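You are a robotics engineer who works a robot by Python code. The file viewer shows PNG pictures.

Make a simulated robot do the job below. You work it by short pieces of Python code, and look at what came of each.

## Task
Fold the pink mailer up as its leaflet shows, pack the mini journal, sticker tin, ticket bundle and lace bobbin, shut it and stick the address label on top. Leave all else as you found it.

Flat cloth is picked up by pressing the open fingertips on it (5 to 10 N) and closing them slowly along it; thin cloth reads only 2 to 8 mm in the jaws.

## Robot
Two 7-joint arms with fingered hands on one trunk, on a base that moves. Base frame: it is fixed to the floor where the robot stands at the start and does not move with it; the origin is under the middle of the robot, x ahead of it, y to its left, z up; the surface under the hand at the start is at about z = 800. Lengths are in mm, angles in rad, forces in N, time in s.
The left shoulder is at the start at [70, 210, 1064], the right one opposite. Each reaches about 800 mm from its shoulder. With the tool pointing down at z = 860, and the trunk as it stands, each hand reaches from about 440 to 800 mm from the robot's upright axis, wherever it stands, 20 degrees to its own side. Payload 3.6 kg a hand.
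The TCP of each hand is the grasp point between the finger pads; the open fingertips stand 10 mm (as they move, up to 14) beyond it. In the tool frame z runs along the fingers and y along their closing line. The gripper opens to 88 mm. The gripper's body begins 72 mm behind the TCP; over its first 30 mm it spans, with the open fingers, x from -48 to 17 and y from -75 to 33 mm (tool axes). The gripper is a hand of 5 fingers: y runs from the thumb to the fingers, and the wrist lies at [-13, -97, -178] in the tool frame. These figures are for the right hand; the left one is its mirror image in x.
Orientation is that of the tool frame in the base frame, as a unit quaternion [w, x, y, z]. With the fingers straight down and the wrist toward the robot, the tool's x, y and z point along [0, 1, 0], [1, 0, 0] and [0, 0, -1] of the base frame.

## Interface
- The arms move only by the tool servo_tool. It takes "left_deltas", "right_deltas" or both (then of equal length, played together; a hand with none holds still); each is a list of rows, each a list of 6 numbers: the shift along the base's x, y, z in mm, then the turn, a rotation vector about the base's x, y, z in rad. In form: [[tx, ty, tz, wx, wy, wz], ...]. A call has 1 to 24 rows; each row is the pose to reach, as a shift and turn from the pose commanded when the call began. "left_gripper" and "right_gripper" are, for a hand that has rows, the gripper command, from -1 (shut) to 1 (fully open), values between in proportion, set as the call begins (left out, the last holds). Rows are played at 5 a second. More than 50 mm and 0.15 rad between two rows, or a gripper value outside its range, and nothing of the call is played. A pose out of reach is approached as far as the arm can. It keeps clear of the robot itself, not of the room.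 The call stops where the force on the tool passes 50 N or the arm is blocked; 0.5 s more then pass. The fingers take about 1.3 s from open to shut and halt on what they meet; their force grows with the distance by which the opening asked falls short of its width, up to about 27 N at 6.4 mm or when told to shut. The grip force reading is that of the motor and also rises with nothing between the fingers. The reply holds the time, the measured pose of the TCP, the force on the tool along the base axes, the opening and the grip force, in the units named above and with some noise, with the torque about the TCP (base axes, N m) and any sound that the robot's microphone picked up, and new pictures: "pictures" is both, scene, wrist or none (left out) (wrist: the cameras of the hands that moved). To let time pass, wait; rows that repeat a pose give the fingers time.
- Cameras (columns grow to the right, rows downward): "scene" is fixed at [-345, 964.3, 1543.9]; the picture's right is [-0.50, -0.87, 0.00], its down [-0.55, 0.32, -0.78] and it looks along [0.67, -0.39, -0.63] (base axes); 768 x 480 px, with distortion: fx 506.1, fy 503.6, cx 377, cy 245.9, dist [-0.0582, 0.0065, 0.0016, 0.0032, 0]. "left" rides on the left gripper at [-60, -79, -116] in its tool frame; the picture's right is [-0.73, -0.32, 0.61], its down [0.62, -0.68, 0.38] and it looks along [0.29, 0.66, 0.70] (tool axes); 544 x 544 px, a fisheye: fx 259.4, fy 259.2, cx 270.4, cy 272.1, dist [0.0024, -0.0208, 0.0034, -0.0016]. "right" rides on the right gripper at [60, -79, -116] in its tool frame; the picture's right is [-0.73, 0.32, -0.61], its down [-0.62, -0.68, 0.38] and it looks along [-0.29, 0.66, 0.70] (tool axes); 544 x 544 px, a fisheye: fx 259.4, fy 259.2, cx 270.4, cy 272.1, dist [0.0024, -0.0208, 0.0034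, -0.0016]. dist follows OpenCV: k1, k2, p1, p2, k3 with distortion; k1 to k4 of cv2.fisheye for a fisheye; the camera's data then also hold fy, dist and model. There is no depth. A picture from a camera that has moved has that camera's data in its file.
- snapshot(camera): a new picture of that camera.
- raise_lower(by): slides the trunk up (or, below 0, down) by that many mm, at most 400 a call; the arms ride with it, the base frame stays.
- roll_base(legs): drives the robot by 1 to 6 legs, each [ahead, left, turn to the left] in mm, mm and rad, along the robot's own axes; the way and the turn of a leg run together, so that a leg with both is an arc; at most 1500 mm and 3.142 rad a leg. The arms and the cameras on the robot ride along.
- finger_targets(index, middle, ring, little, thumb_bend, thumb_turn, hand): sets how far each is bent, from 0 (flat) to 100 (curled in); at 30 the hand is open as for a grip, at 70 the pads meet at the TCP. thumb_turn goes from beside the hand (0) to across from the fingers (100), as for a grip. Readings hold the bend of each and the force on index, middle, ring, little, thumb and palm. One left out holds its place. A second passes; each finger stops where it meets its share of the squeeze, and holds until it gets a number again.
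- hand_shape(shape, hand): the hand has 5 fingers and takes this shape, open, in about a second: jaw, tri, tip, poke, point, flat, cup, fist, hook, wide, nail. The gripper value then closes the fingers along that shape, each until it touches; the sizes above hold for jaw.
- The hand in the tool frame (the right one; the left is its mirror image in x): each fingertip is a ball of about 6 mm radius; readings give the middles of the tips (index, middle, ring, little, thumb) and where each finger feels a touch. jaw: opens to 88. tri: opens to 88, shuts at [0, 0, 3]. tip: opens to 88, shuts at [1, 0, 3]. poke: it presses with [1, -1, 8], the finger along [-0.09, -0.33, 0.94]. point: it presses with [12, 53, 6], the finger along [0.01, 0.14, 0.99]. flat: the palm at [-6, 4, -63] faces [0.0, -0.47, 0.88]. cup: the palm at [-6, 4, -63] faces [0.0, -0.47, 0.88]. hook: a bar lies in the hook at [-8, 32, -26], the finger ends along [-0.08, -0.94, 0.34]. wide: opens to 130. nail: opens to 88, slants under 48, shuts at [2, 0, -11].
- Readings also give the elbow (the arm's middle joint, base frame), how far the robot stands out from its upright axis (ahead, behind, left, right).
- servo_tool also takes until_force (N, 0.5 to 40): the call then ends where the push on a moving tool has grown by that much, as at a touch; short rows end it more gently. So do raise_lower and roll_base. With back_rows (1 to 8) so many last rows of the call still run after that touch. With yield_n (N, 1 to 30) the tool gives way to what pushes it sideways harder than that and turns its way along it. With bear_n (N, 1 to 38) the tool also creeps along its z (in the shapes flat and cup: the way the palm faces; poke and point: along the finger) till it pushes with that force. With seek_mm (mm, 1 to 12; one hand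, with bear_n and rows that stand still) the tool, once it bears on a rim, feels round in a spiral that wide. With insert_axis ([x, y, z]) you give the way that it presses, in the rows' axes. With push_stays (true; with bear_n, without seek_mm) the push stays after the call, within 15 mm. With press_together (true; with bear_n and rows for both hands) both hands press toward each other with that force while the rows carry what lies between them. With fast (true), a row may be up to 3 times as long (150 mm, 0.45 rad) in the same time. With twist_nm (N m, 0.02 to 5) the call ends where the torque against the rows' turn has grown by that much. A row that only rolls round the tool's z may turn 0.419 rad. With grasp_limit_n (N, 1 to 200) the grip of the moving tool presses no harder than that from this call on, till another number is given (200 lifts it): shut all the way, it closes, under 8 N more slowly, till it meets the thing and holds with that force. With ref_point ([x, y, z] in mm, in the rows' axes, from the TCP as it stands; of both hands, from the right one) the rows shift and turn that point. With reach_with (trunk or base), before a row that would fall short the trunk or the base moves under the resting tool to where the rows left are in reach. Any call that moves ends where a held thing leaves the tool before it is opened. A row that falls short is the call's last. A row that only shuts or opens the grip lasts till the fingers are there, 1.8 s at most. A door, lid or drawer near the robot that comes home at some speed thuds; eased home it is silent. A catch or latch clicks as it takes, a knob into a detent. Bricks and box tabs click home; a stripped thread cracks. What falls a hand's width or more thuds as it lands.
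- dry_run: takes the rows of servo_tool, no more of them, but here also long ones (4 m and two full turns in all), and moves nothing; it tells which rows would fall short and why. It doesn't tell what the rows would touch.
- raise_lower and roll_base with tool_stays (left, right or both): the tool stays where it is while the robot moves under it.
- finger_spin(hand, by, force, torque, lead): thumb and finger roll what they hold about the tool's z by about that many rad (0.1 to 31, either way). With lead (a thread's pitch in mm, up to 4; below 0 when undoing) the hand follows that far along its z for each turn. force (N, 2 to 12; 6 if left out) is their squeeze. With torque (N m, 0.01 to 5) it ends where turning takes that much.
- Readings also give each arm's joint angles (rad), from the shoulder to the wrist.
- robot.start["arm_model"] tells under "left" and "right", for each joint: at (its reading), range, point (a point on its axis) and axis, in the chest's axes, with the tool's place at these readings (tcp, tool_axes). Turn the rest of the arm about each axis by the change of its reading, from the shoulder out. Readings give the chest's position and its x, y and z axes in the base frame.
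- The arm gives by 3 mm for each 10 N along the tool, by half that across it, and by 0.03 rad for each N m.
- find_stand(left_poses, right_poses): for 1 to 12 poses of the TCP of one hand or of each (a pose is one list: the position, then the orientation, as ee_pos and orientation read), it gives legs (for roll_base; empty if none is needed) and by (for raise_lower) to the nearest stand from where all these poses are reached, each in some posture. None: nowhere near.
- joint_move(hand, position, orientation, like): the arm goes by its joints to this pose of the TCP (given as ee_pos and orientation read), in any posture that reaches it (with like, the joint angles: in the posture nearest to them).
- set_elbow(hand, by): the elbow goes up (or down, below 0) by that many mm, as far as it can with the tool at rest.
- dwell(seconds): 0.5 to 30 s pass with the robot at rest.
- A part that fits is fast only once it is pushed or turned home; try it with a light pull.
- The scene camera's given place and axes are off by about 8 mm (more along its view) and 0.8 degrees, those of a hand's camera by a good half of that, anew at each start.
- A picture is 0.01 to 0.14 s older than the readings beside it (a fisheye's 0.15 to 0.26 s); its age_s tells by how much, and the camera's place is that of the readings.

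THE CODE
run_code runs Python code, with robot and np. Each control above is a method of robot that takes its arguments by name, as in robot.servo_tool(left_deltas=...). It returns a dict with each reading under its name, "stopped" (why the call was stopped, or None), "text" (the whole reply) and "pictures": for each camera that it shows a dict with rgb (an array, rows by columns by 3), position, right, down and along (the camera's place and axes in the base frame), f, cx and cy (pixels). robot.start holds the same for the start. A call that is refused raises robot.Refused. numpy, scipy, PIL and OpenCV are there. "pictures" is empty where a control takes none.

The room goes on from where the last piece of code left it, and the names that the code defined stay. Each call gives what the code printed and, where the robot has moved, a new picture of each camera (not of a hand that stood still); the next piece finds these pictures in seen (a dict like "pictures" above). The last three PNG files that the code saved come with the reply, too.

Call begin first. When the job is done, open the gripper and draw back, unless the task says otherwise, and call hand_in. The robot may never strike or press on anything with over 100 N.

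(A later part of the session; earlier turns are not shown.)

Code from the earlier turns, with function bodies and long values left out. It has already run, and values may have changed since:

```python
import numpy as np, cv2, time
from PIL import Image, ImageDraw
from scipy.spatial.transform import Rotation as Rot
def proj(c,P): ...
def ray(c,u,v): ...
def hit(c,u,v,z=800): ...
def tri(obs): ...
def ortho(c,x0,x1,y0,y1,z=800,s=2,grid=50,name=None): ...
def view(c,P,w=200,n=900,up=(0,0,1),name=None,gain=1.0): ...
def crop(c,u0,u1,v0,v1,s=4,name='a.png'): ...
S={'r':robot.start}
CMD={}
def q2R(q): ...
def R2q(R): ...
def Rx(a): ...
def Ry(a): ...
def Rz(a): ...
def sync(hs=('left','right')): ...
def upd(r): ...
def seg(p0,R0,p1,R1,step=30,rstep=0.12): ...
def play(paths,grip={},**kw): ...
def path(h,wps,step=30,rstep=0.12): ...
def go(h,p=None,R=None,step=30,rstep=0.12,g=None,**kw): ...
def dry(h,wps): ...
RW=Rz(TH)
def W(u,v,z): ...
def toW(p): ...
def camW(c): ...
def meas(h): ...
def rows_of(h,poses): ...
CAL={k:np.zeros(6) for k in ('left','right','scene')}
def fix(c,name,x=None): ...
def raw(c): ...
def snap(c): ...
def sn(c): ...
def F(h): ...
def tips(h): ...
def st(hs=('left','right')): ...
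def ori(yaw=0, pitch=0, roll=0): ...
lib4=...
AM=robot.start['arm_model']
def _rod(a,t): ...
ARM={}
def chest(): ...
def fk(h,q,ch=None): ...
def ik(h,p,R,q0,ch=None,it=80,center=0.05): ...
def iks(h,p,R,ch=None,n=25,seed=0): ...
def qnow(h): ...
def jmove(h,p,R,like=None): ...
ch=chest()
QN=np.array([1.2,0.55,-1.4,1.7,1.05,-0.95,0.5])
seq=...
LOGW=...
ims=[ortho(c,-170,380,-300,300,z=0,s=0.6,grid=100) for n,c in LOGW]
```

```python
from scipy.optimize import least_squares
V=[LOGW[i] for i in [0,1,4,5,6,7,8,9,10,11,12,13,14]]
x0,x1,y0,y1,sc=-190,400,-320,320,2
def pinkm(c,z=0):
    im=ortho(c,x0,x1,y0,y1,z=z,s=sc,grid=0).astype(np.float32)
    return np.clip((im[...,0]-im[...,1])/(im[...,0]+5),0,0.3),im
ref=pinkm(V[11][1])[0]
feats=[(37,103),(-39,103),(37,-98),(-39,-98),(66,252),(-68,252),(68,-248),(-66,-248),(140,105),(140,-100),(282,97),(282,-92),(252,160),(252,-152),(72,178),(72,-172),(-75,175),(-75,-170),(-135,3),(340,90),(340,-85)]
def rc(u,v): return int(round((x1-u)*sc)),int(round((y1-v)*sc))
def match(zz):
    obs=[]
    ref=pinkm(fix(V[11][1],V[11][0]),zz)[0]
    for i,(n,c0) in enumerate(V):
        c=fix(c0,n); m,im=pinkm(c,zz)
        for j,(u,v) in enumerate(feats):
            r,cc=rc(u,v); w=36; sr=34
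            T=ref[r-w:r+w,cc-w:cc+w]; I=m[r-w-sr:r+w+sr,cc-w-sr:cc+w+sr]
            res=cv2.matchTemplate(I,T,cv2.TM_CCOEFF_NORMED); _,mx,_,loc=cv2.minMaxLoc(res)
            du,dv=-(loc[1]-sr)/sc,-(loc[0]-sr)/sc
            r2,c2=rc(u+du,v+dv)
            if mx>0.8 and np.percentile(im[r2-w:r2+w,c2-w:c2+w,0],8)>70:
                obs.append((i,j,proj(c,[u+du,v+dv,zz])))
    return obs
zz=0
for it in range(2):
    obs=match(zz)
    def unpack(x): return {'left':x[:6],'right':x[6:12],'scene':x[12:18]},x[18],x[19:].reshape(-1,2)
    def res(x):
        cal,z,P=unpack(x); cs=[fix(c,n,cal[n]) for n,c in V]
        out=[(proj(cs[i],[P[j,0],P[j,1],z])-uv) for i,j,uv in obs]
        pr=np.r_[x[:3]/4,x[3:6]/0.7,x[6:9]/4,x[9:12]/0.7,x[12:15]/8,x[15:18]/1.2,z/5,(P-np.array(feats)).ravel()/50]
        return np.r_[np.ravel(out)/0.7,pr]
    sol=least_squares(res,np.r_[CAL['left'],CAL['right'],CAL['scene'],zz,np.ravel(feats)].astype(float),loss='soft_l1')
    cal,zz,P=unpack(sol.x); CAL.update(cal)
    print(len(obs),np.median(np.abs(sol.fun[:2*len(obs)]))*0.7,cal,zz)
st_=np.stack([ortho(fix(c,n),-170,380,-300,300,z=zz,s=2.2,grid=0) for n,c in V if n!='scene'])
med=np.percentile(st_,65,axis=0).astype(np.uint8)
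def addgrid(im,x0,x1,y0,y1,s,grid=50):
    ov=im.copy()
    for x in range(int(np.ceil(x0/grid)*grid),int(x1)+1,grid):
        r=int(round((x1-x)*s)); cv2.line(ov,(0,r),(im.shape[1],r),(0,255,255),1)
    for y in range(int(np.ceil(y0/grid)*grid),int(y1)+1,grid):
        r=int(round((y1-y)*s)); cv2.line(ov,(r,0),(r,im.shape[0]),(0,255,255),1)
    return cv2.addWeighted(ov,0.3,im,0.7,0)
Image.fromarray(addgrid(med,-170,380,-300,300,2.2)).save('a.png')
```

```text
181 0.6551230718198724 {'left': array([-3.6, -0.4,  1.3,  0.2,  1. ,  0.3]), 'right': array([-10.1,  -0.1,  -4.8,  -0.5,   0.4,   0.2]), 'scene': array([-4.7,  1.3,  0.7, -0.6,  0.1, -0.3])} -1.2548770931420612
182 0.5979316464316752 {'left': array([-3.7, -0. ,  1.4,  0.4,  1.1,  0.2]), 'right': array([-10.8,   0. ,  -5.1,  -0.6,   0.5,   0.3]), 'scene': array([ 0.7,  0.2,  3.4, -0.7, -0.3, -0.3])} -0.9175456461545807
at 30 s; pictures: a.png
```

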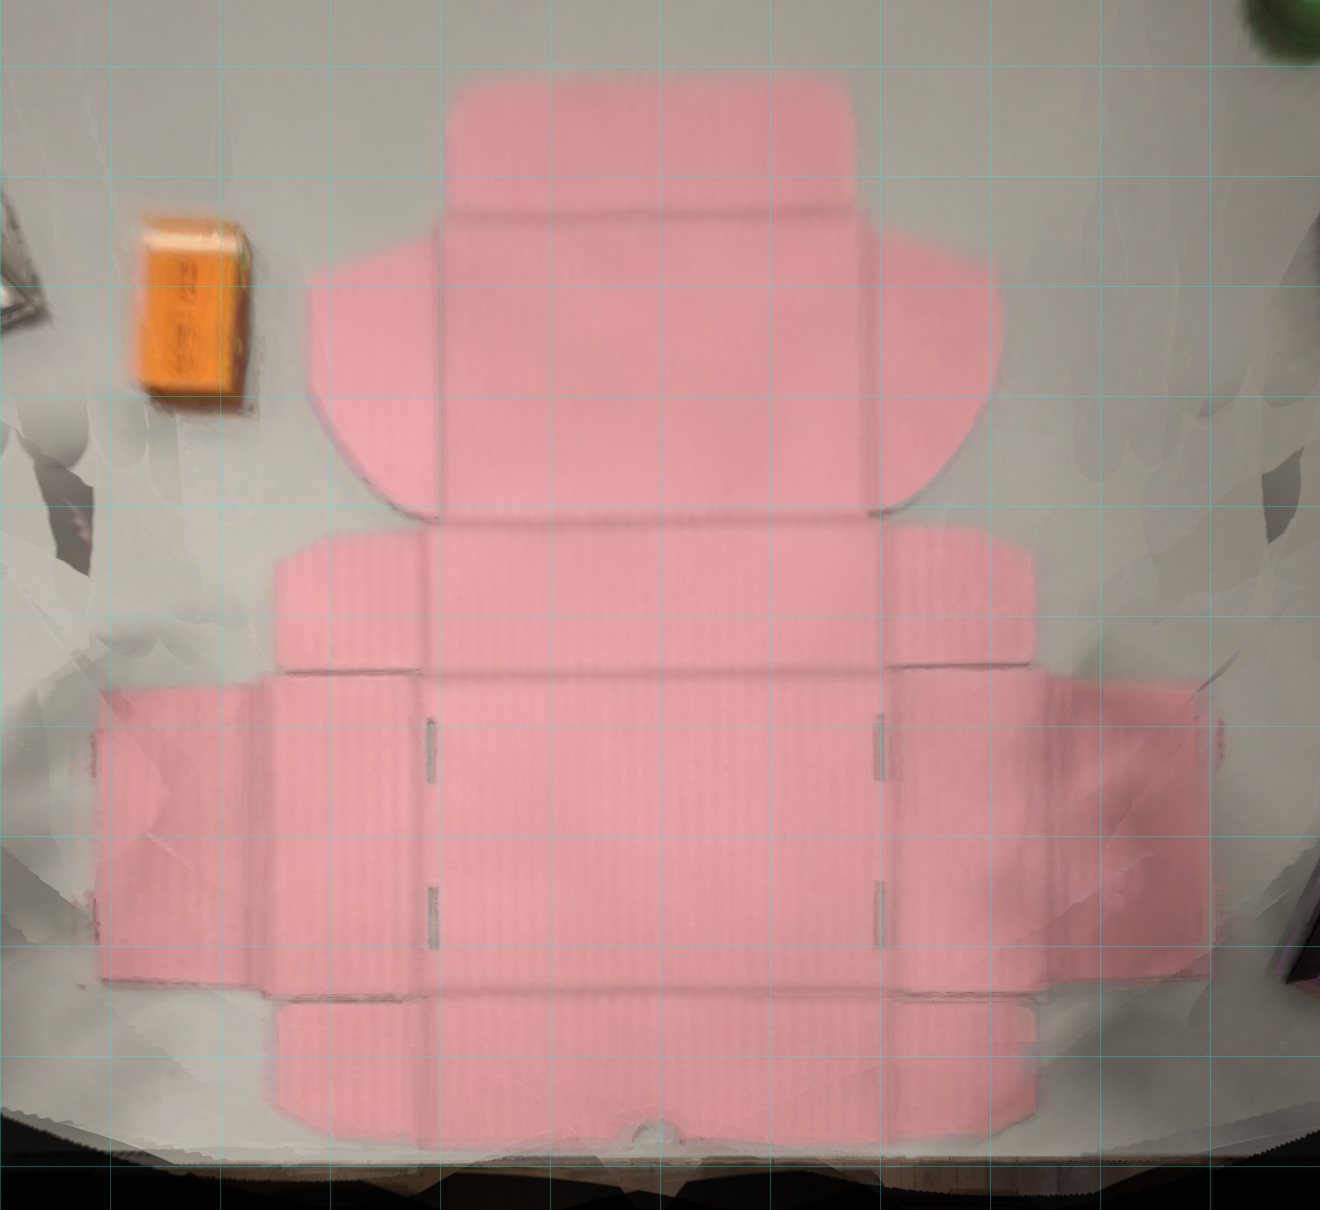

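```python
play({'left':path('left',[([-10,170,60],ori(-45,20))]),'right':path('right',[([-10,-40,110],ori(10,0))])})
out=[]
for sh,g in (('nail',-0.3),('poke',None),('point',None),('flat',None),('tip',-0.8),('hook',None)):
    upd(robot.hand_shape(shape=sh,hand='right'))
    if g is not None: go('right',g=g)
    upd(robot.dwell(seconds=0.5))
    print(sh,S['r']['right_bend'],S['r']['right_fingertips'],S['r']['right_finger_gap'])
    c=snap('left'); out.append(view(c,[-20,-40,150],w=220,n=480,gain=1.8)['rgb'])
Image.fromarray(np.vstack([np.hstack(out[:3]),np.hstack(out[3:])])).save('a.png')
st()
```

```text
nail [66.0, 93.0, 95.0, 96.0, 48.0, 100.0] [[1.0, 21.5, -10.6], [-7.2, -3.1, -40.3], [-21.1, -5.4, -47.5], [-30.6, -6.6, -52.6], [1.1, -22.1, -12.3]] 30.2
poke [71.0, 93.0, 95.0, 96.0, 100.0, 100.0] [[1.8, 0.3, 2.7], [-6.4, -2.9, -38.7], [-21.6, -6.2, -45.8], [-31.0, -7.2, -52.7], [4.8, -2.7, -33.9]] 0.4
point [29.0, 100.0, 100.0, 99.0, 99.0, 86.0] [[10.9, 49.3, 2.1], [-8.4, -5.1, -47.8], [-20.9, -7.6, -53.4], [-31.3, -7.9, -55.2], [15.2, 25.4, -22.2]] 0.4
flat [2.0, 0.0, 0.0, 1.0, 32.0, 0.0] [[10.5, 78.8, -18.9], [-9.4, 89.5, -16.0], [-26.3, 82.3, -20.2], [-46.0, 63.5, -30.9], [34.1, 48.2, -40.2]] 80.8
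tip [65.0, 93.0, 95.0, 96.0, 66.0, 100.0] [[0.8, 9.7, 3.1], [-7.2, -3.1, -40.4], [-20.9, -5.5, -45.7], [-31.3, -6.0, -52.5], [0.2, -11.2, 3.6]] 8.3
hook [59.0, 52.0, 58.0, 68.0, 76.0, 14.0] [[6.9, 28.8, -13.6], [-9.5, 31.0, -8.0], [-23.9, 26.1, -13.1], [-40.0, 18.1, -26.0], [41.1, 39.6, -35.8]] 39.7
left p [ -9.3 170.8  59.7] F [-0.1 -0.1  0.1] gap 87.8 ff [0.0, 0.1, 0.0, 0.1, 0.1, 0.0] q [1.82, 0.9, -2.32, 1.76, 1.16, 0.0, 0.48] elb [-306.  440.  352.]
right p [ -9.8 -40.4 111.2] F [-0.5  0.1  0.2] gap 39.7 ff [0.1, 0.1, 0.0, 0.1, 0.1, 0.0] q [1.8, 0.46, -1.96, 1.74, 1.08, -1.01, 1.32] elb [-232. -323.  373.]
at 47 s; pictures: scene, right, left, a.png
```

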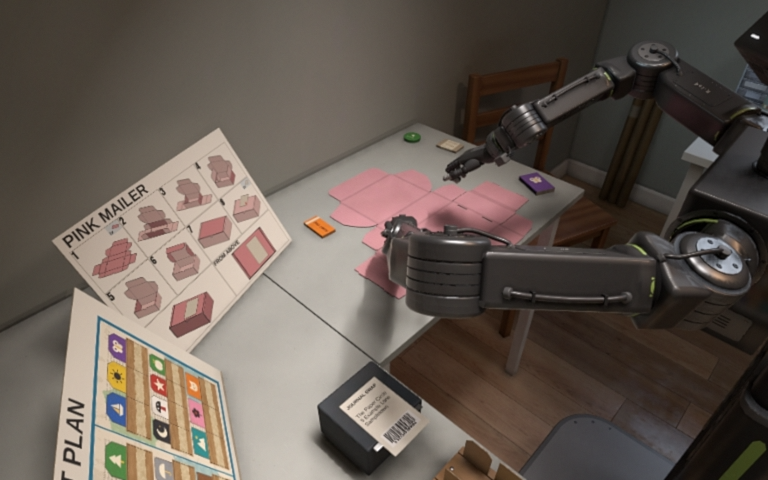

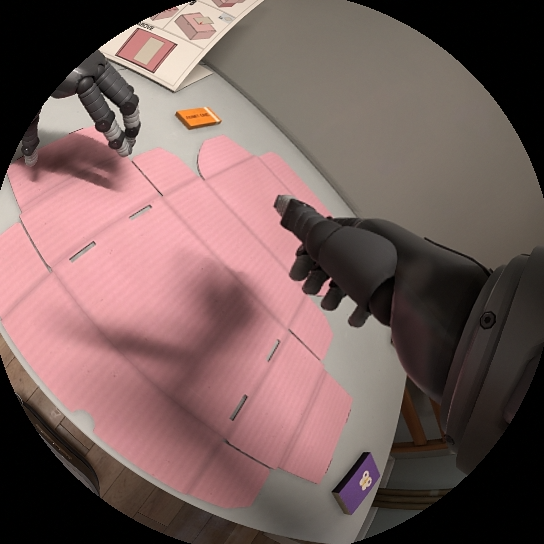

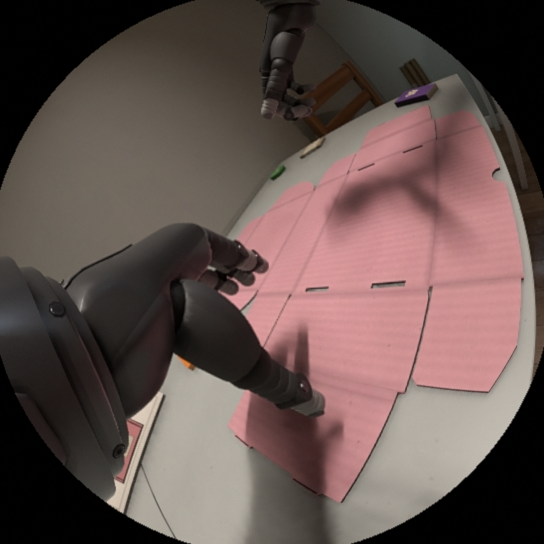

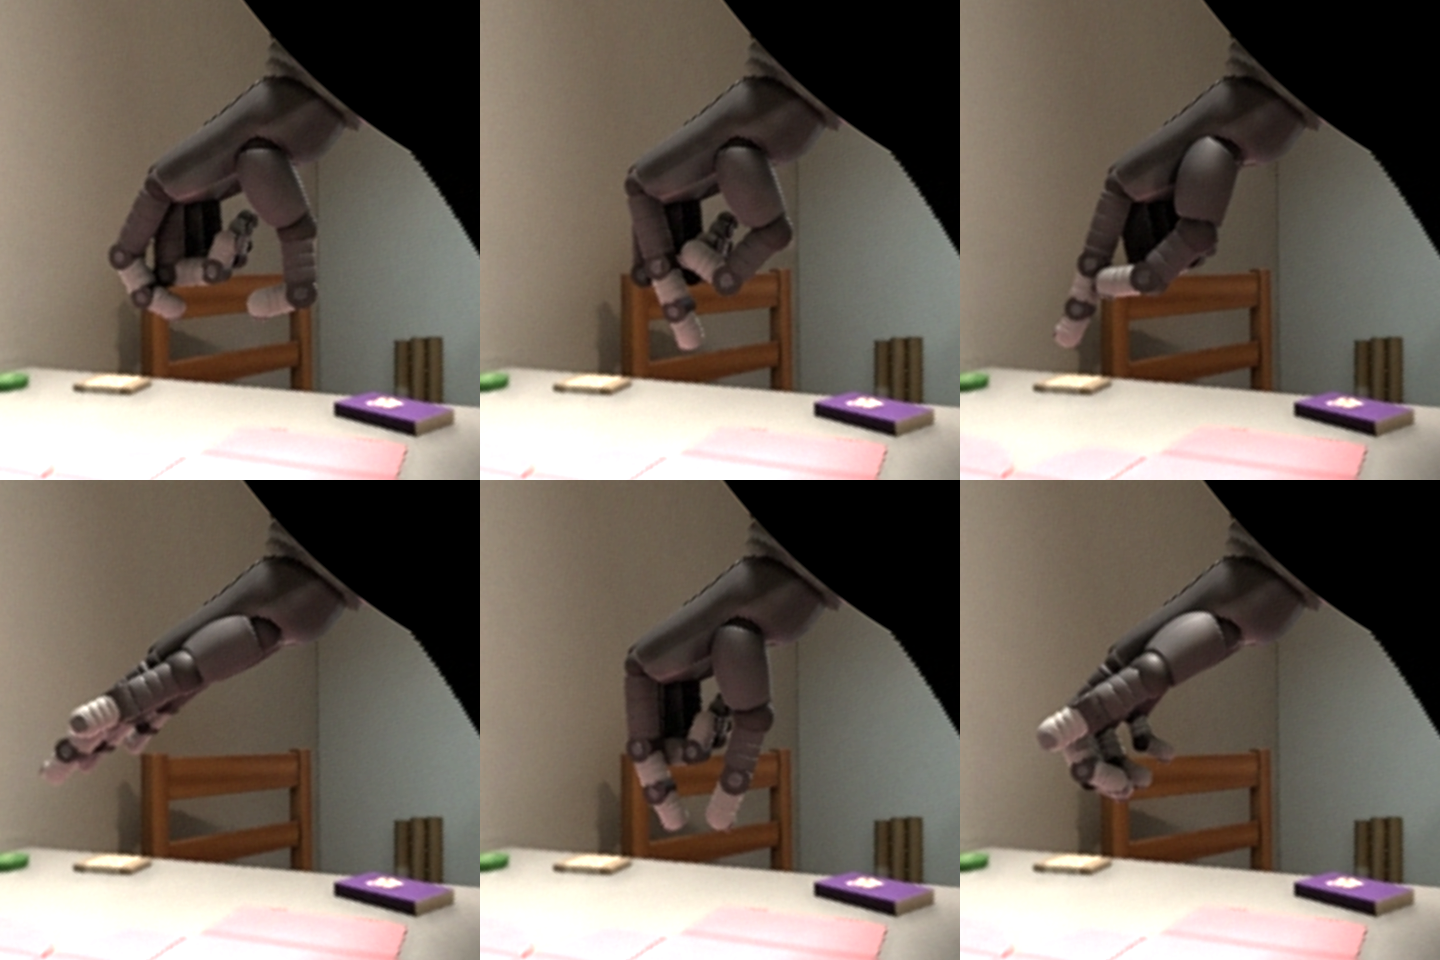

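```python
upd(robot.hand_shape(shape='point',hand='right'))
print(dry('right',[([-150,-200,120],ori(10,30))]))
go('right',[-130,-200,130],ori(20,25))
wp=[([10,10,60],ori(-60,0)),([10,10,20],ori(-60,0))]
print(dry('left',wp))
play({'left':path('left',wp)})
st('left')
r=go('left',[10,10,0],step=3,until_force=3)
st('left'); print(tips('left')); print(r['text'])
```

```text
right hand would fall short: row 1 (row 1: joint 4 at its end (1 is at the shoulder); short by 33.0 mm and 0.087 rad; the last pose is in reach with the trunk moved by 50.0 mm; with reach_with the robot looks for a place from which the rows are in reach)
right fingertips at the last pose, as now bent (base frame): [[347.0, 133.0, 947.0], [290.0, 84.0, 956.0], [291.0, 70.0, 958.0], [294.0, 61.0, 960.0], [316.0, 123.0, 955.0]]
every row is in reach
left fingertips at the last pose, as now bent (base frame): [[438.0, 311.0, 817.0], [449.0, 320.0, 816.0], [459.0, 330.0, 819.0], [466.0, 341.0, 835.0], [371.0, 383.0, 818.0]]
left p [ 9.1 10.7 19.1] F [ 0.  0. -1.] gap 87.8 ff [0.1, 0.0, 0.0, 0.0, 0.0, 0.0] q [1.84, 0.15, -2.52, 1.31, -0.25, 0.27, 2.26] elb [-212.  243.  382.]
STOP: stopped in row 5 (left hand): the force on the tool changed by as much as was asked; the commanded pose now lies on the row's line, as far along as the tool got
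left p [ 9.7  9.8 13. ] F [-0.6  0.2  1. ] gap 87.7 ff [0.0, 0.4, 0.0, 0.1, 0.1, 0.0] q [1.8, 0.17, -2.48, 1.29, -0.38, 0.27, 2.34] elb [-211.  248.  367.]
[[ 29.8 -35.7  11.4]
 [ 42.  -29.7   9.8]
 [ 54.3 -21.6  12.9]
 [ 64.1 -14.1  29.2]
 [-15.1  52.9  11.6]]
time_s: 55.1
left_ee_pos: [407.7, 348.1, 813.0]
left_orientation: [0.0, 0.921, 0.389, 0.001]
left_force: [-0.6, 0.0, 1.0]
left_torque: [0.0, 0.01, 0.02]
left_finger_gap: 87.7
left_finger_force: 0.0
left_shape: jaw
left_bend: [30.0, 30.0, 30.0, 30.0, 30.0, 97.0]
left_finger forces: [0.0, 0.4, 0.0, 0.1, 0.1, 0.0]
left_fingertips: [[-5.4, 49.4, 1.6], [8.2, 50.4, 3.3], [22.9, 49.5, 0.2], [35.2, 47.9, -16.1], [0.0, -49.7, 1.4]]
left_touch: [-, [6.5, 52.3, 10.7], -, -, -]
left_joint angles: [1.803, 0.171, -2.48, 1.293, -0.375, 0.272, 2.342]
left_elbow: [130.5, 517.6, 1167.2]
right_ee_pos: [330.3, 105.8, 930.5]
right_orientation: [0.097, 0.446, 0.869, 0.193]
right_force: [0.5, -0.6, -1.2]
right_torque: [-0.03, -0.02, 0.03]
right_finger_gap: 80.8
right_finger_force: 0.0
right_shape: point
right_bend: [30.0, 100.0, 100.0, 100.0, 97.0, 88.0]
right_finger forces: [0.1, 0.0, 0.1, 0.0, 0.0, 0.0]
right_fingertips: [[12.5, 52.2, -0.7], [-8.0, -7.0, -47.4], [-20.7, -8.1, -52.7], [-31.0, -9.4, -55.8], [14.7, 25.1, -23.6]]
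right_joint angles: [1.742, 1.407, -2.059, 2.48, 0.248, -0.745, 1.354]
right_elbow: [117.7, -271.9, 1121.3]
left joints allow a turn about the tool's z of: [0.873, 0.0]
trunk travel left (down, up): [-654.0, 286.0]
robot x, y, heading: [-161.7, 181.8, 0.279]
stands out: [657.0, 267.0, 318.0, 577.0]
chest position: [-157.1, 179.5, 1122.3]
chest axes: [[0.962, 0.273, -0.0028], [-0.273, 0.962, 0.0011], [0.003, -0.0003, 1.0]]
stopped in row 5 (left hand): the force on the tool changed by as much as was asked; the commanded pose now lies on the row's line, as far along as the tool got
at 55 s; pictures: scene, right, left
```

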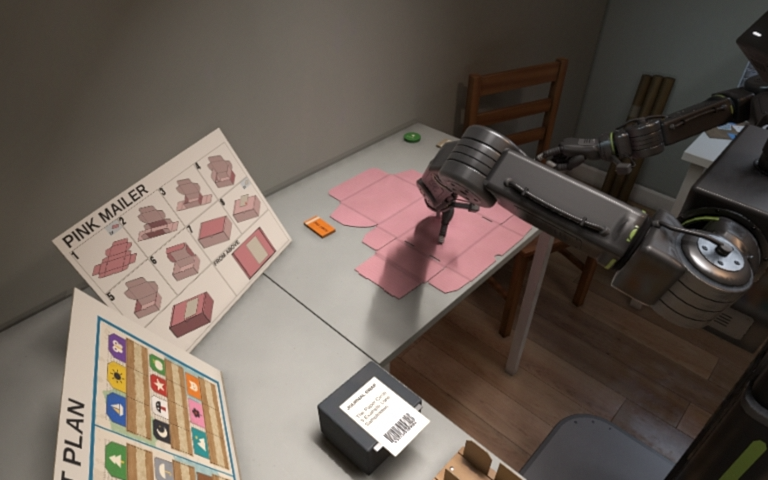

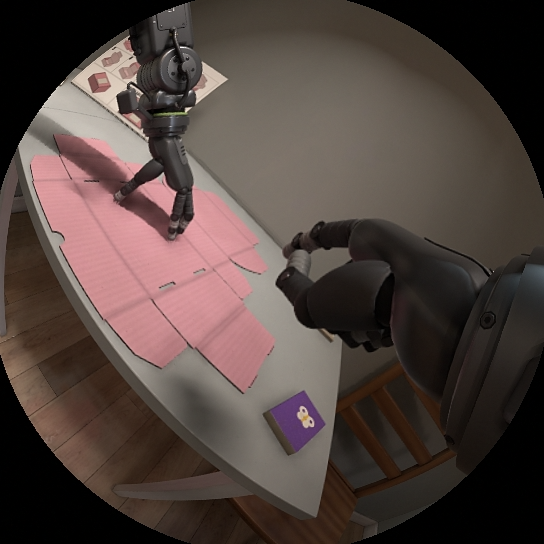

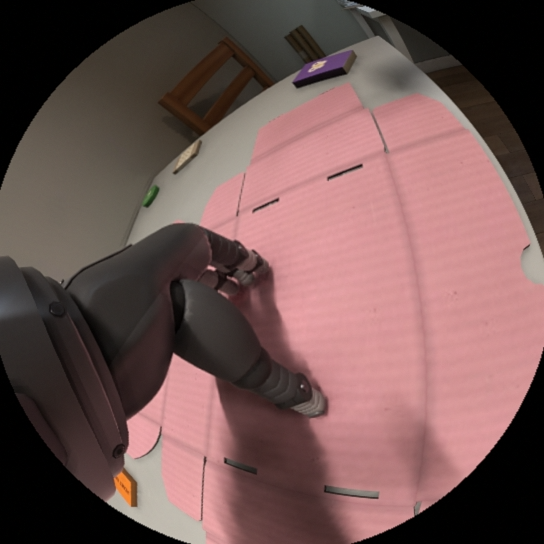

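```python
p,R=CMD['left']
r=play({'left':[(p,R)]*4},bear_n=6,push_stays=True); st('left'); print(r['left_touch'])
p,R=CMD['left']
r=go('left',p+[-25,0,0],step=5,bear_n=6,push_stays=True); st('left'); print(r['left_touch'],r['text'].split('\n')[-2:])
c=snap('right'); ortho(c,-220,380,-300,300,z=2,s=1.6,name='a.png')
```

```text
left p [ 9.6 11.2 11.9] F [-0.3  1.6  5.2] gap 87.2 ff [0.0, 5.3, 0.1, 0.0, 0.0, 0.0] q [1.8, 0.17, -2.48, 1.29, -0.38, 0.27, 2.33] elb [-211.  247.  365.]
[None, [8.2, 53.4, 9.2], None, None, None]
left p [-12.9   9.3  11.7] F [ 0.5 -0.4  8.1] gap 88.0 ff [0.0, 8.6, 0.0, 0.0, 0.0, 0.0] q [1.85, 0.18, -2.52, 1.43, -0.37, 0.17, 2.36] elb [-216.  253.  384.]
[None, [8.4, 53.8, 8.6], None, None, None] ['chest position: [-157.4, 179.2, 1122.0]', 'chest axes: [[0.962, 0.273, -0.0022], [-0.273, 0.962, 0.001], [0.0024, -0.0004, 1.0]]']
at 58 s; pictures: scene, left, a.png
```

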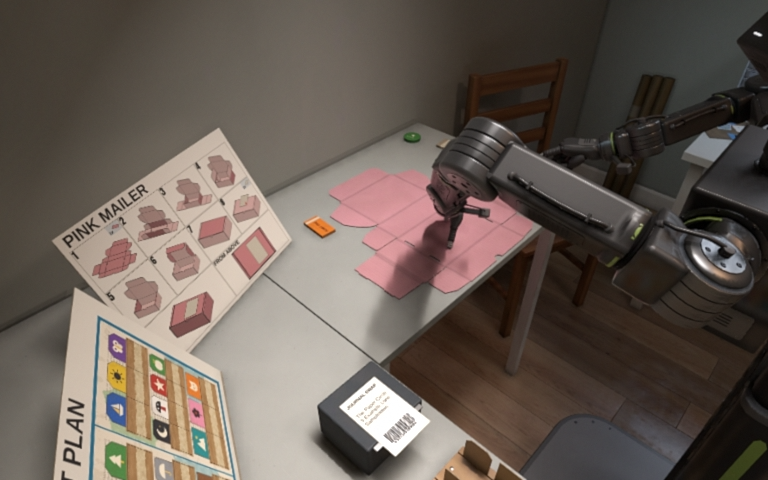

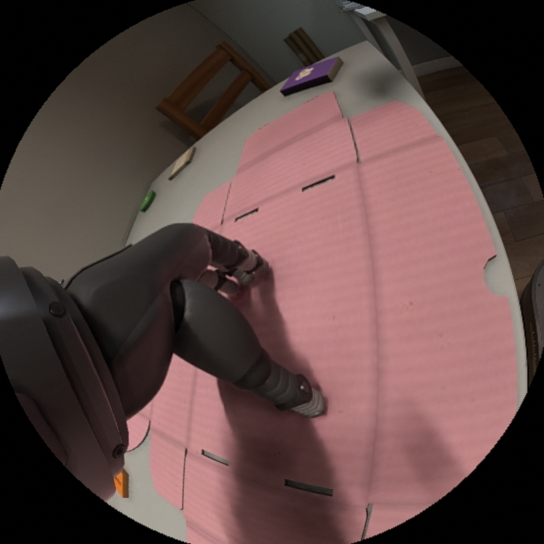

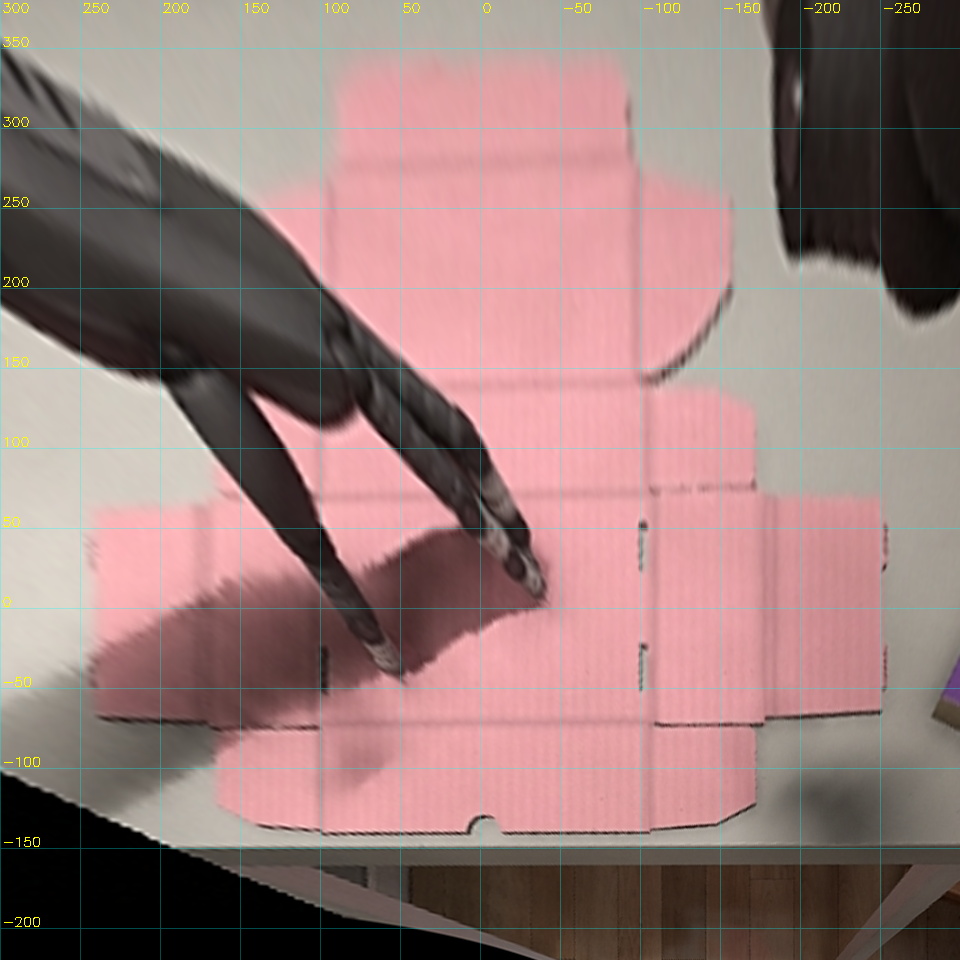

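```python
def tcp(pt,R,off): return np.array(pt,float)-R@np.array(off,float)
def mir(h,o): return np.array([o[0]*(1 if h=='right' else -1),o[1],o[2]],float)
PT=np.array([12,52,0.])
p,R=CMD['left']
play({'left':path('left',[(p+[0,0,40],R),([-10,200,110],ori(-35,5))])})
R=ori(35,28)
wp=[(tcp([-10,0,50],R,PT),R),(tcp([-10,0,16],R,PT),R)]
print(dry('right',wp))
play({'right':path('right',wp)})
r=go('right',tcp([-10,0,0],R,PT),step=3,until_force=3); st(); print(tips('right')[0],r.get('right_touch'))
```

```text
SHORT left 65.6 0.162 chest axes: [[0.962, 0.273, -0.0025], [-0.273, 0.962, 0.0006], [0.0026, 0.0001, 1.0]]
every row is in reach
right fingertips at the last pose, as now bent (base frame): [[392.0, 334.0, 817.0], [360.0, 264.0, 832.0], [368.0, 253.0, 835.0], [374.0, 245.0, 837.0], [367.0, 309.0, 824.0]]
STOP: stopped in row 5 (right hand): the force on the tool changed by as much as was asked; the commanded pose now lies on the row's line, as far along as the tool got
left p [-13.  140.1  87.2] F [ 1.2 -0.1  0.1] gap 88.0 ff [0.0, 0.0, 0.0, 0.0, 0.1, 0.0] q [2.12, 0.55, -2.58, 1.71, -0.95, 0.18, 2.98] elb [-273.  360.  437.]
right p [-41.1 -35.1 -14.2] F [ 0.9 -0.8  1.6] gap 80.8 ff [0.1, 0.0, 0.0, 0.0, 1.5, 0.0] q [1.25, 0.7, -1.9, 1.84, -0.26, -0.61, 1.7] elb [-275. -384.  230.]
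[-10.7   1.3  10.8] [None, None, None, None, [13.9, 4.8, -17.2]]
at 64 s; pictures: scene, right, left
```

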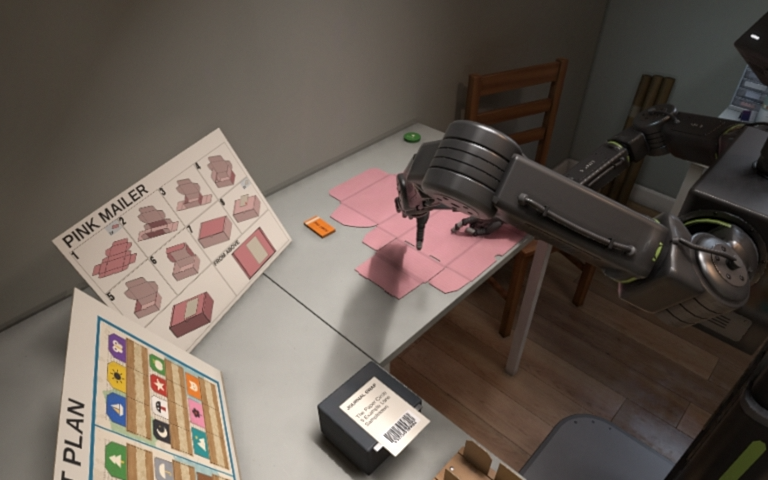

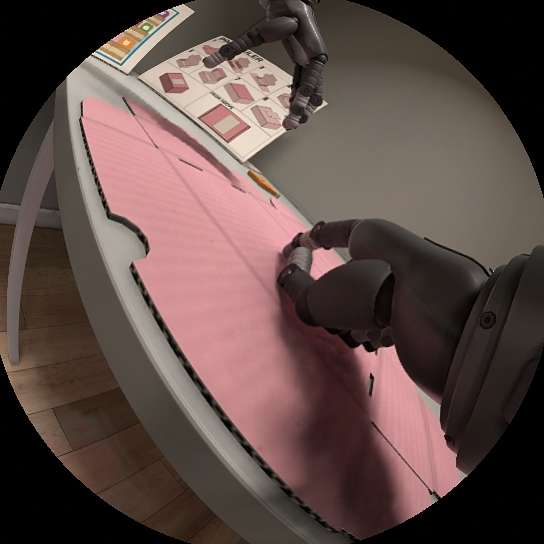

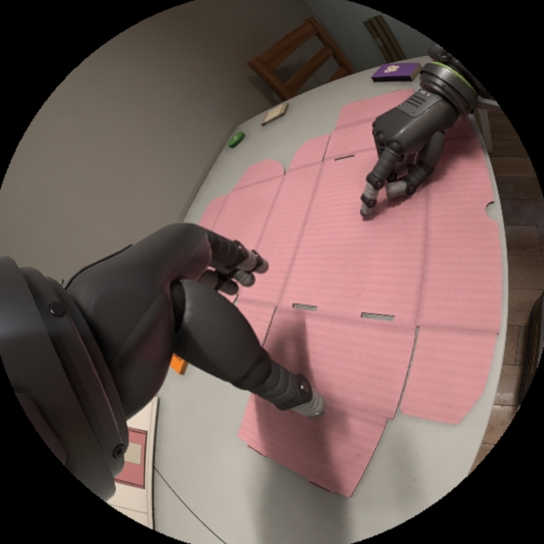

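```python
def chk(h,poses):
    if len(poses)>24:
        idx=np.unique(np.linspace(0,len(poses)-1,24).round().astype(int)); poses=[poses[i] for i in idx]
    t=robot.dry_run(**{h+'_deltas':rows_of(h,poses)})['text'].split('\n')[0]
    if not t.startswith('every'): raise RuntimeError(t)
def run(paths,**kw):
    for h,v in paths.items(): chk(h,v)
    return play(paths,**kw)
def mv(h,wps,step=30,rstep=0.12,g=None,**kw):
    return run({h:path(h,wps,step,rstep)},grip={} if g is None else {h:g},**kw)
def repost(h,p,R,q0=None):
    q,e,mg,pts=ik(h,p,R,QN if q0 is None else q0); print('repost',[round(a,2) for a in q.tolist()],round(e,1),round(mg,2),pts[3])
    return jmove(h,p,R,q)
p,R=CMD['right']; R2=ori(35,17)
mv('right',[(p+[0,0,15],R),(tcp([-10,0,20],R2,PT),R2)])
mv('left',[([-10,190,180],None)],) if False else None
p,R=CMD['left']; go('left',p+[0,0,80])
repost('left',[-20,190,150],ori(-35,10))
r=go('right',tcp([-10,0,0],R2,PT),step=3,until_force=3); st(); print(tips('right')[0],r.get('right_touch'))
p,R=CMD['right']
r=play({'right':[(p,R)]*3},bear_n=4,insert_axis=[0,0,-1]); st('right'); print(r.get('right_touch'))
```

```text
repost [1.38, 1.05, -1.36, 1.88, 1.3, -0.84, 0.27] 0.0 0.57 [-337.2  463.9  290.2]
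STOP: stopped in row 7 (right hand): the force on the tool changed by as much as was asked; the commanded pose now lies on the row's line, as far along as the tool got
left p [-19.  190.6 150. ] F [0.4 0.7 0.3] gap 88.1 ff [0.0, 0.0, 0.0, 0.0, 0.1, 0.0] q [1.33, 1.04, -1.31, 1.89, 1.27, -0.87, 0.28] elb [-338.  464.  289.]
right p [-42.6 -38.5  -9.8] F [-1.7  0.4  2.6] gap 0.0 ff [2.4, 0.1, 0.0, 0.0, 0.0, 0.0] q [1.46, 0.63, -2.06, 1.84, 0.13, -0.59, 1.56] elb [-256. -370.  280.]
[-6.6  1.4  7.2] [[12.1, 53.2, 3.0], None, None, None, None]
right p [-43.  -37.2 -10. ] F [1.2 0.4 2.9] gap 80.3 ff [2.3, 0.1, 0.1, 0.1, 0.0, 0.1] q [1.46, 0.63, -2.05, 1.84, 0.13, -0.59, 1.56] elb [-255. -370.  277.]
[[11.3, 51.9, 2.5], None, None, None, None]
at 74 s; pictures: scene, right, left
```

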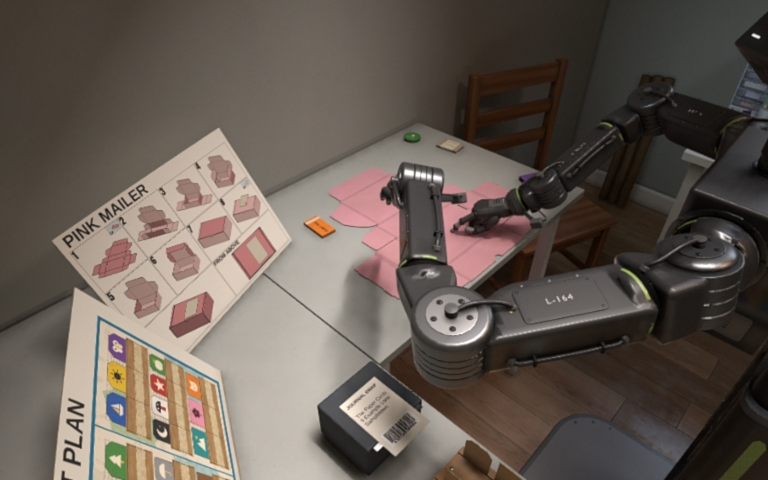

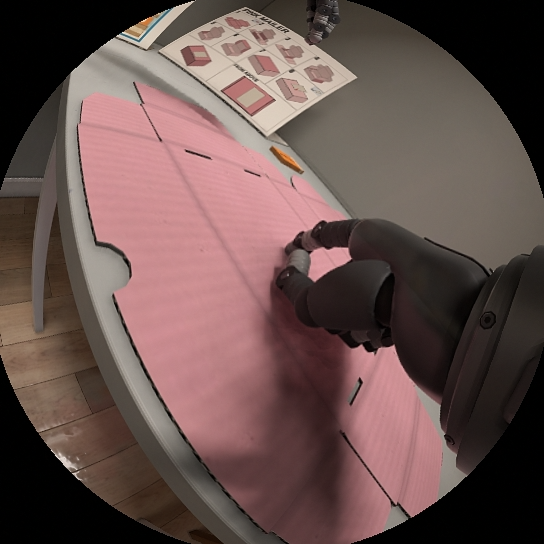

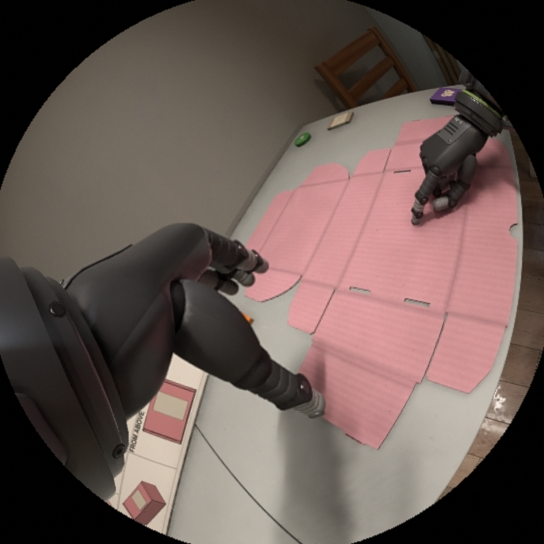

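```python
p,R=CMD['right']
r=go('right',p+[-14,0,0],step=3,bear_n=5,insert_axis=[0,0,-1]); st('right'); print(r.get('right_touch'),tips('right')[0])
p,R=CMD['right']
r=go('right',p+[-14,0,0],step=3,bear_n=5,insert_axis=[0,0,-1]); st('right'); print(r.get('right_touch'),tips('right')[0])
ortho(snap('left'),-220,380,-300,300,z=0,s=1.6,name='a.png')
```

```text
right p [-54.6 -37.3 -11.4] F [ 1.  -1.1  4.6] gap 0.1 ff [4.6, 0.0, 0.0, 0.1, 0.0, 0.1] q [1.44, 0.65, -2.04, 1.89, 0.11, -0.63, 1.56] elb [-257. -373.  275.]
[[11.7, 53.2, 3.2], None, None, None, None] [-17.7   2.1   5. ]
right p [-70.1 -37.7  -9.8] F [2.4 0.9 6.8] gap 0.1 ff [5.8, 0.0, 0.0, 0.1, 0.0, 0.0] q [1.43, 0.68, -2.04, 1.94, 0.08, -0.67, 1.56] elb [-261. -381.  271.]
[[11.1, 52.1, 3.1], None, None, None, None] [-34.4   0.1   6.2]
at 77 s; pictures: scene, right, a.png
```

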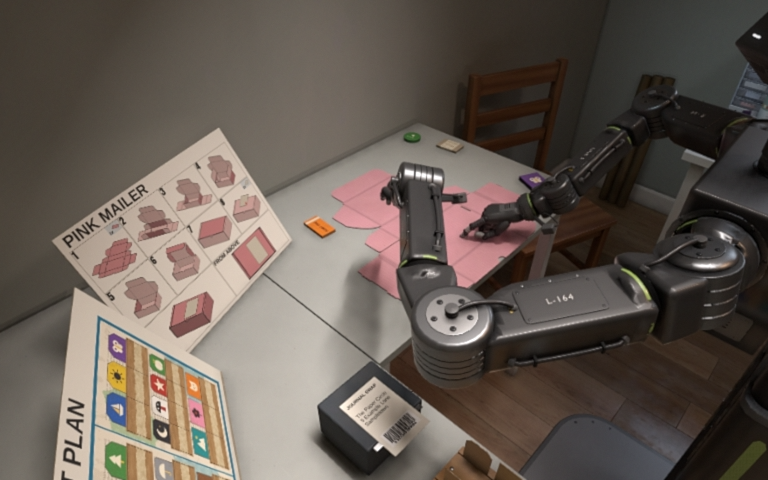

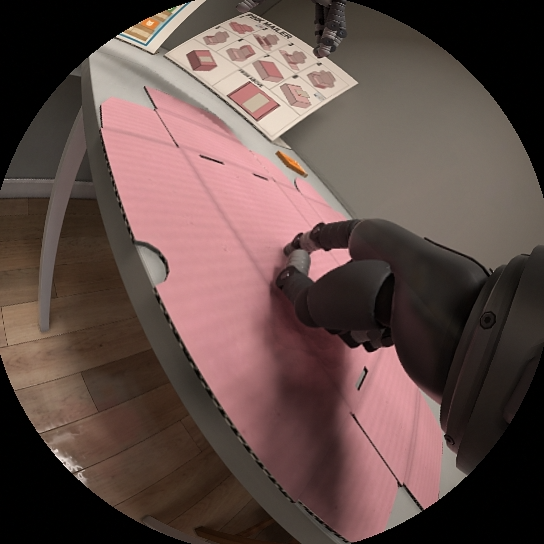

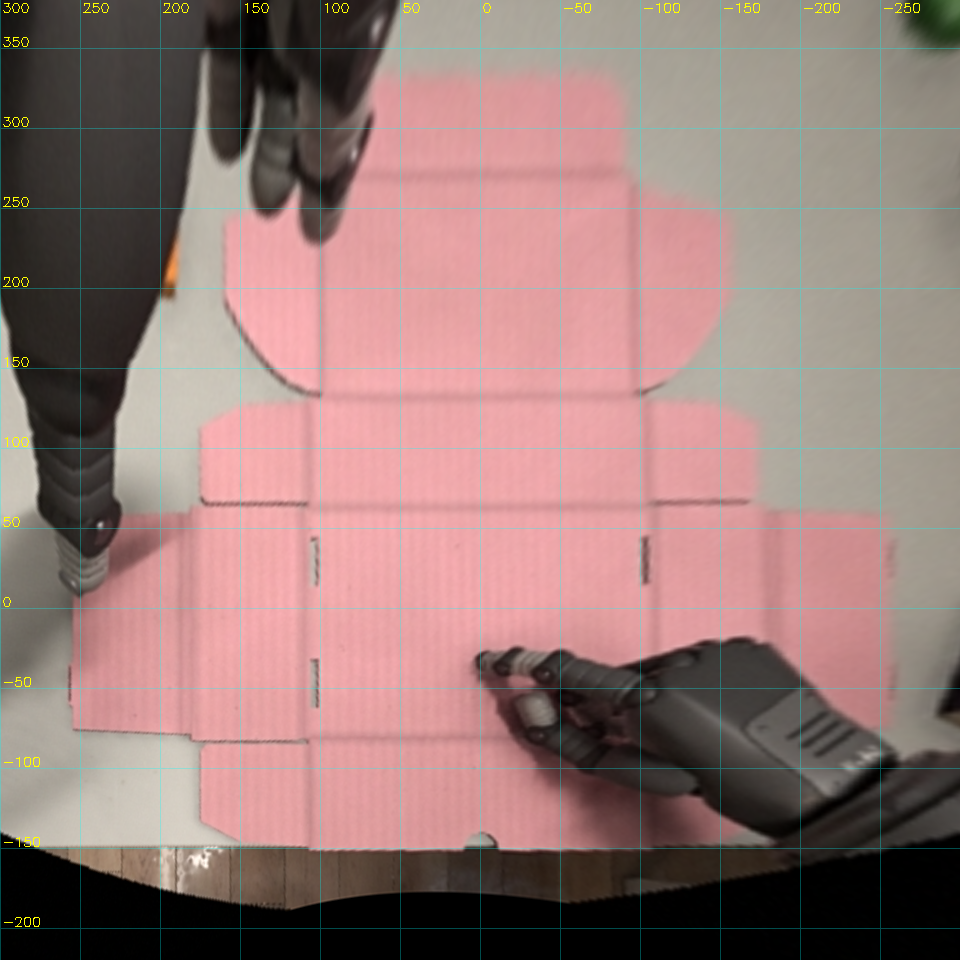

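```python
p,R=CMD['right']
r=go('right',p+[-22,0,0],step=3,bear_n=3,insert_axis=[0,0,-1]); st('right'); print(r.get('right_touch'),tips('right')[0])
ortho(snap('left'),-220,380,-300,300,z=0,s=1.6,name='a.png')
```

```text
right p [-92.5 -38.4  -8.4] F [ 0.7 -0.2  2.4] gap 80.5 ff [3.3, 0.1, 0.0, 0.0, 0.1, 0.0] q [1.41, 0.7, -2.03, 2.03, 0.07, -0.73, 1.56] elb [-266. -384.  265.]
[[12.1, 49.2, 4.1], None, None, None, None] [-59.2  -0.8   6.4]
at 79 s; pictures: scene, right, a.png
```

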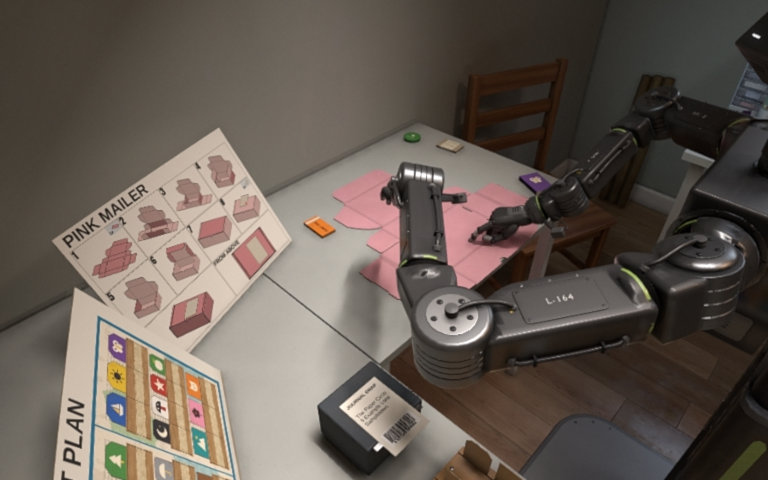

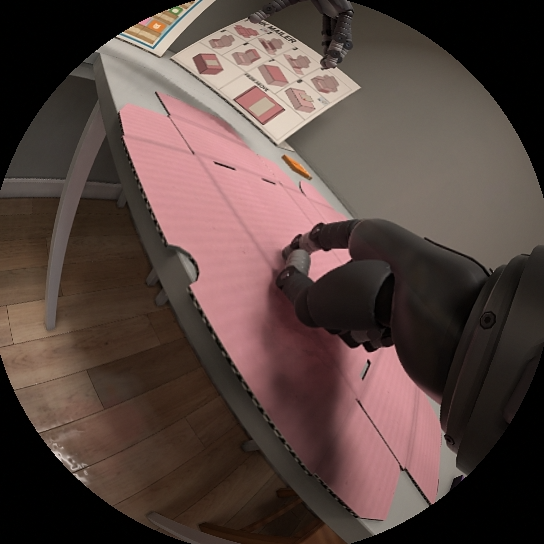

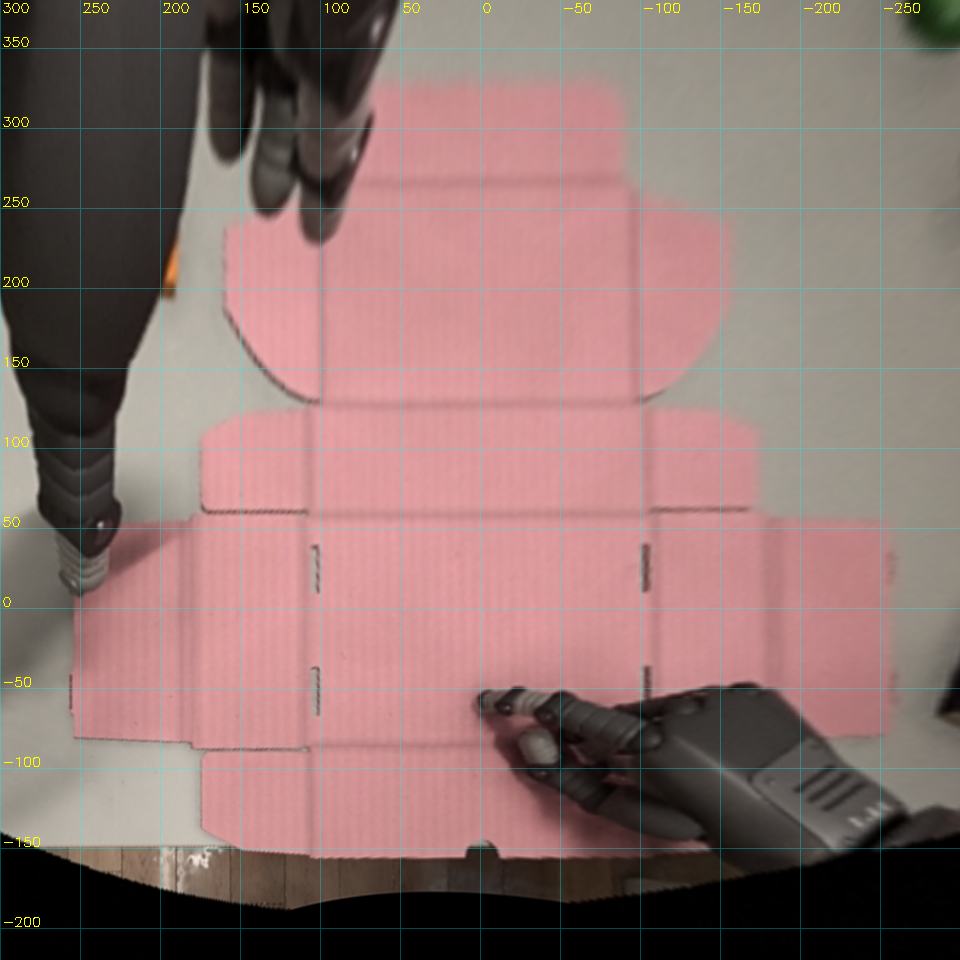

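```python
p,R=CMD['right']
mv('right',[(p+[0,0,30],R),([-60,-40,100],ori(15,0))])
mv('left',[([-10,170,70],ori(-45,15))])
upd(robot.hand_shape(shape='nail',hand='right'))
out=[]
def show(tag):
    upd(robot.dwell(seconds=0.5))
    print(tag,S['r']['right_bend'],S['r']['right_fingertips'],S['r']['right_finger_gap'])
    c=snap('left'); out.append(view(c,[-60,-40,135],w=180,n=700,gain=1.8)['rgb'])
go('right',g=0.0); show('nail0')
upd(robot.finger_targets(index=0,hand='right')); show('idx0')
Image.fromarray(np.hstack(out)).save('a.png')
st()
```

```text
nail0 [57.0, 93.0, 95.0, 96.0, 38.0, 100.0] [[1.5, 28.2, -11.2], [-6.8, -2.7, -39.9], [-20.9, -6.1, -46.5], [-30.5, -7.7, -52.0], [0.7, -28.7, -11.1]] 44.0
idx0 [9.0, 93.0, 95.0, 96.0, 38.0, 100.0] [[8.7, 74.0, -15.4], [-6.8, -2.7, -39.9], [-20.9, -6.1, -46.5], [-30.5, -7.7, -52.0], [0.7, -28.7, -11.1]] 88.3
left p [-10.5 169.6  69.1] F [-0.6  0.3  1.2] gap 88.1 ff [0.0, 0.0, 0.0, 0.0, 0.1, 0.0] q [1.15, 0.99, -1.33, 1.75, 1.38, -0.59, -0.07] elb [-335.  453.  246.]
right p [-62.2 -38.9  99.7] F [-0.2 -0.2 -0.7] gap 88.3 ff [0.0, 0.1, 0.0, 0.0, 0.0, 0.0] q [1.83, 0.52, -2.01, 1.94, 0.99, -0.99, 1.41] elb [-241. -339.  384.]
at 86 s; pictures: scene, right, left, a.png
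```

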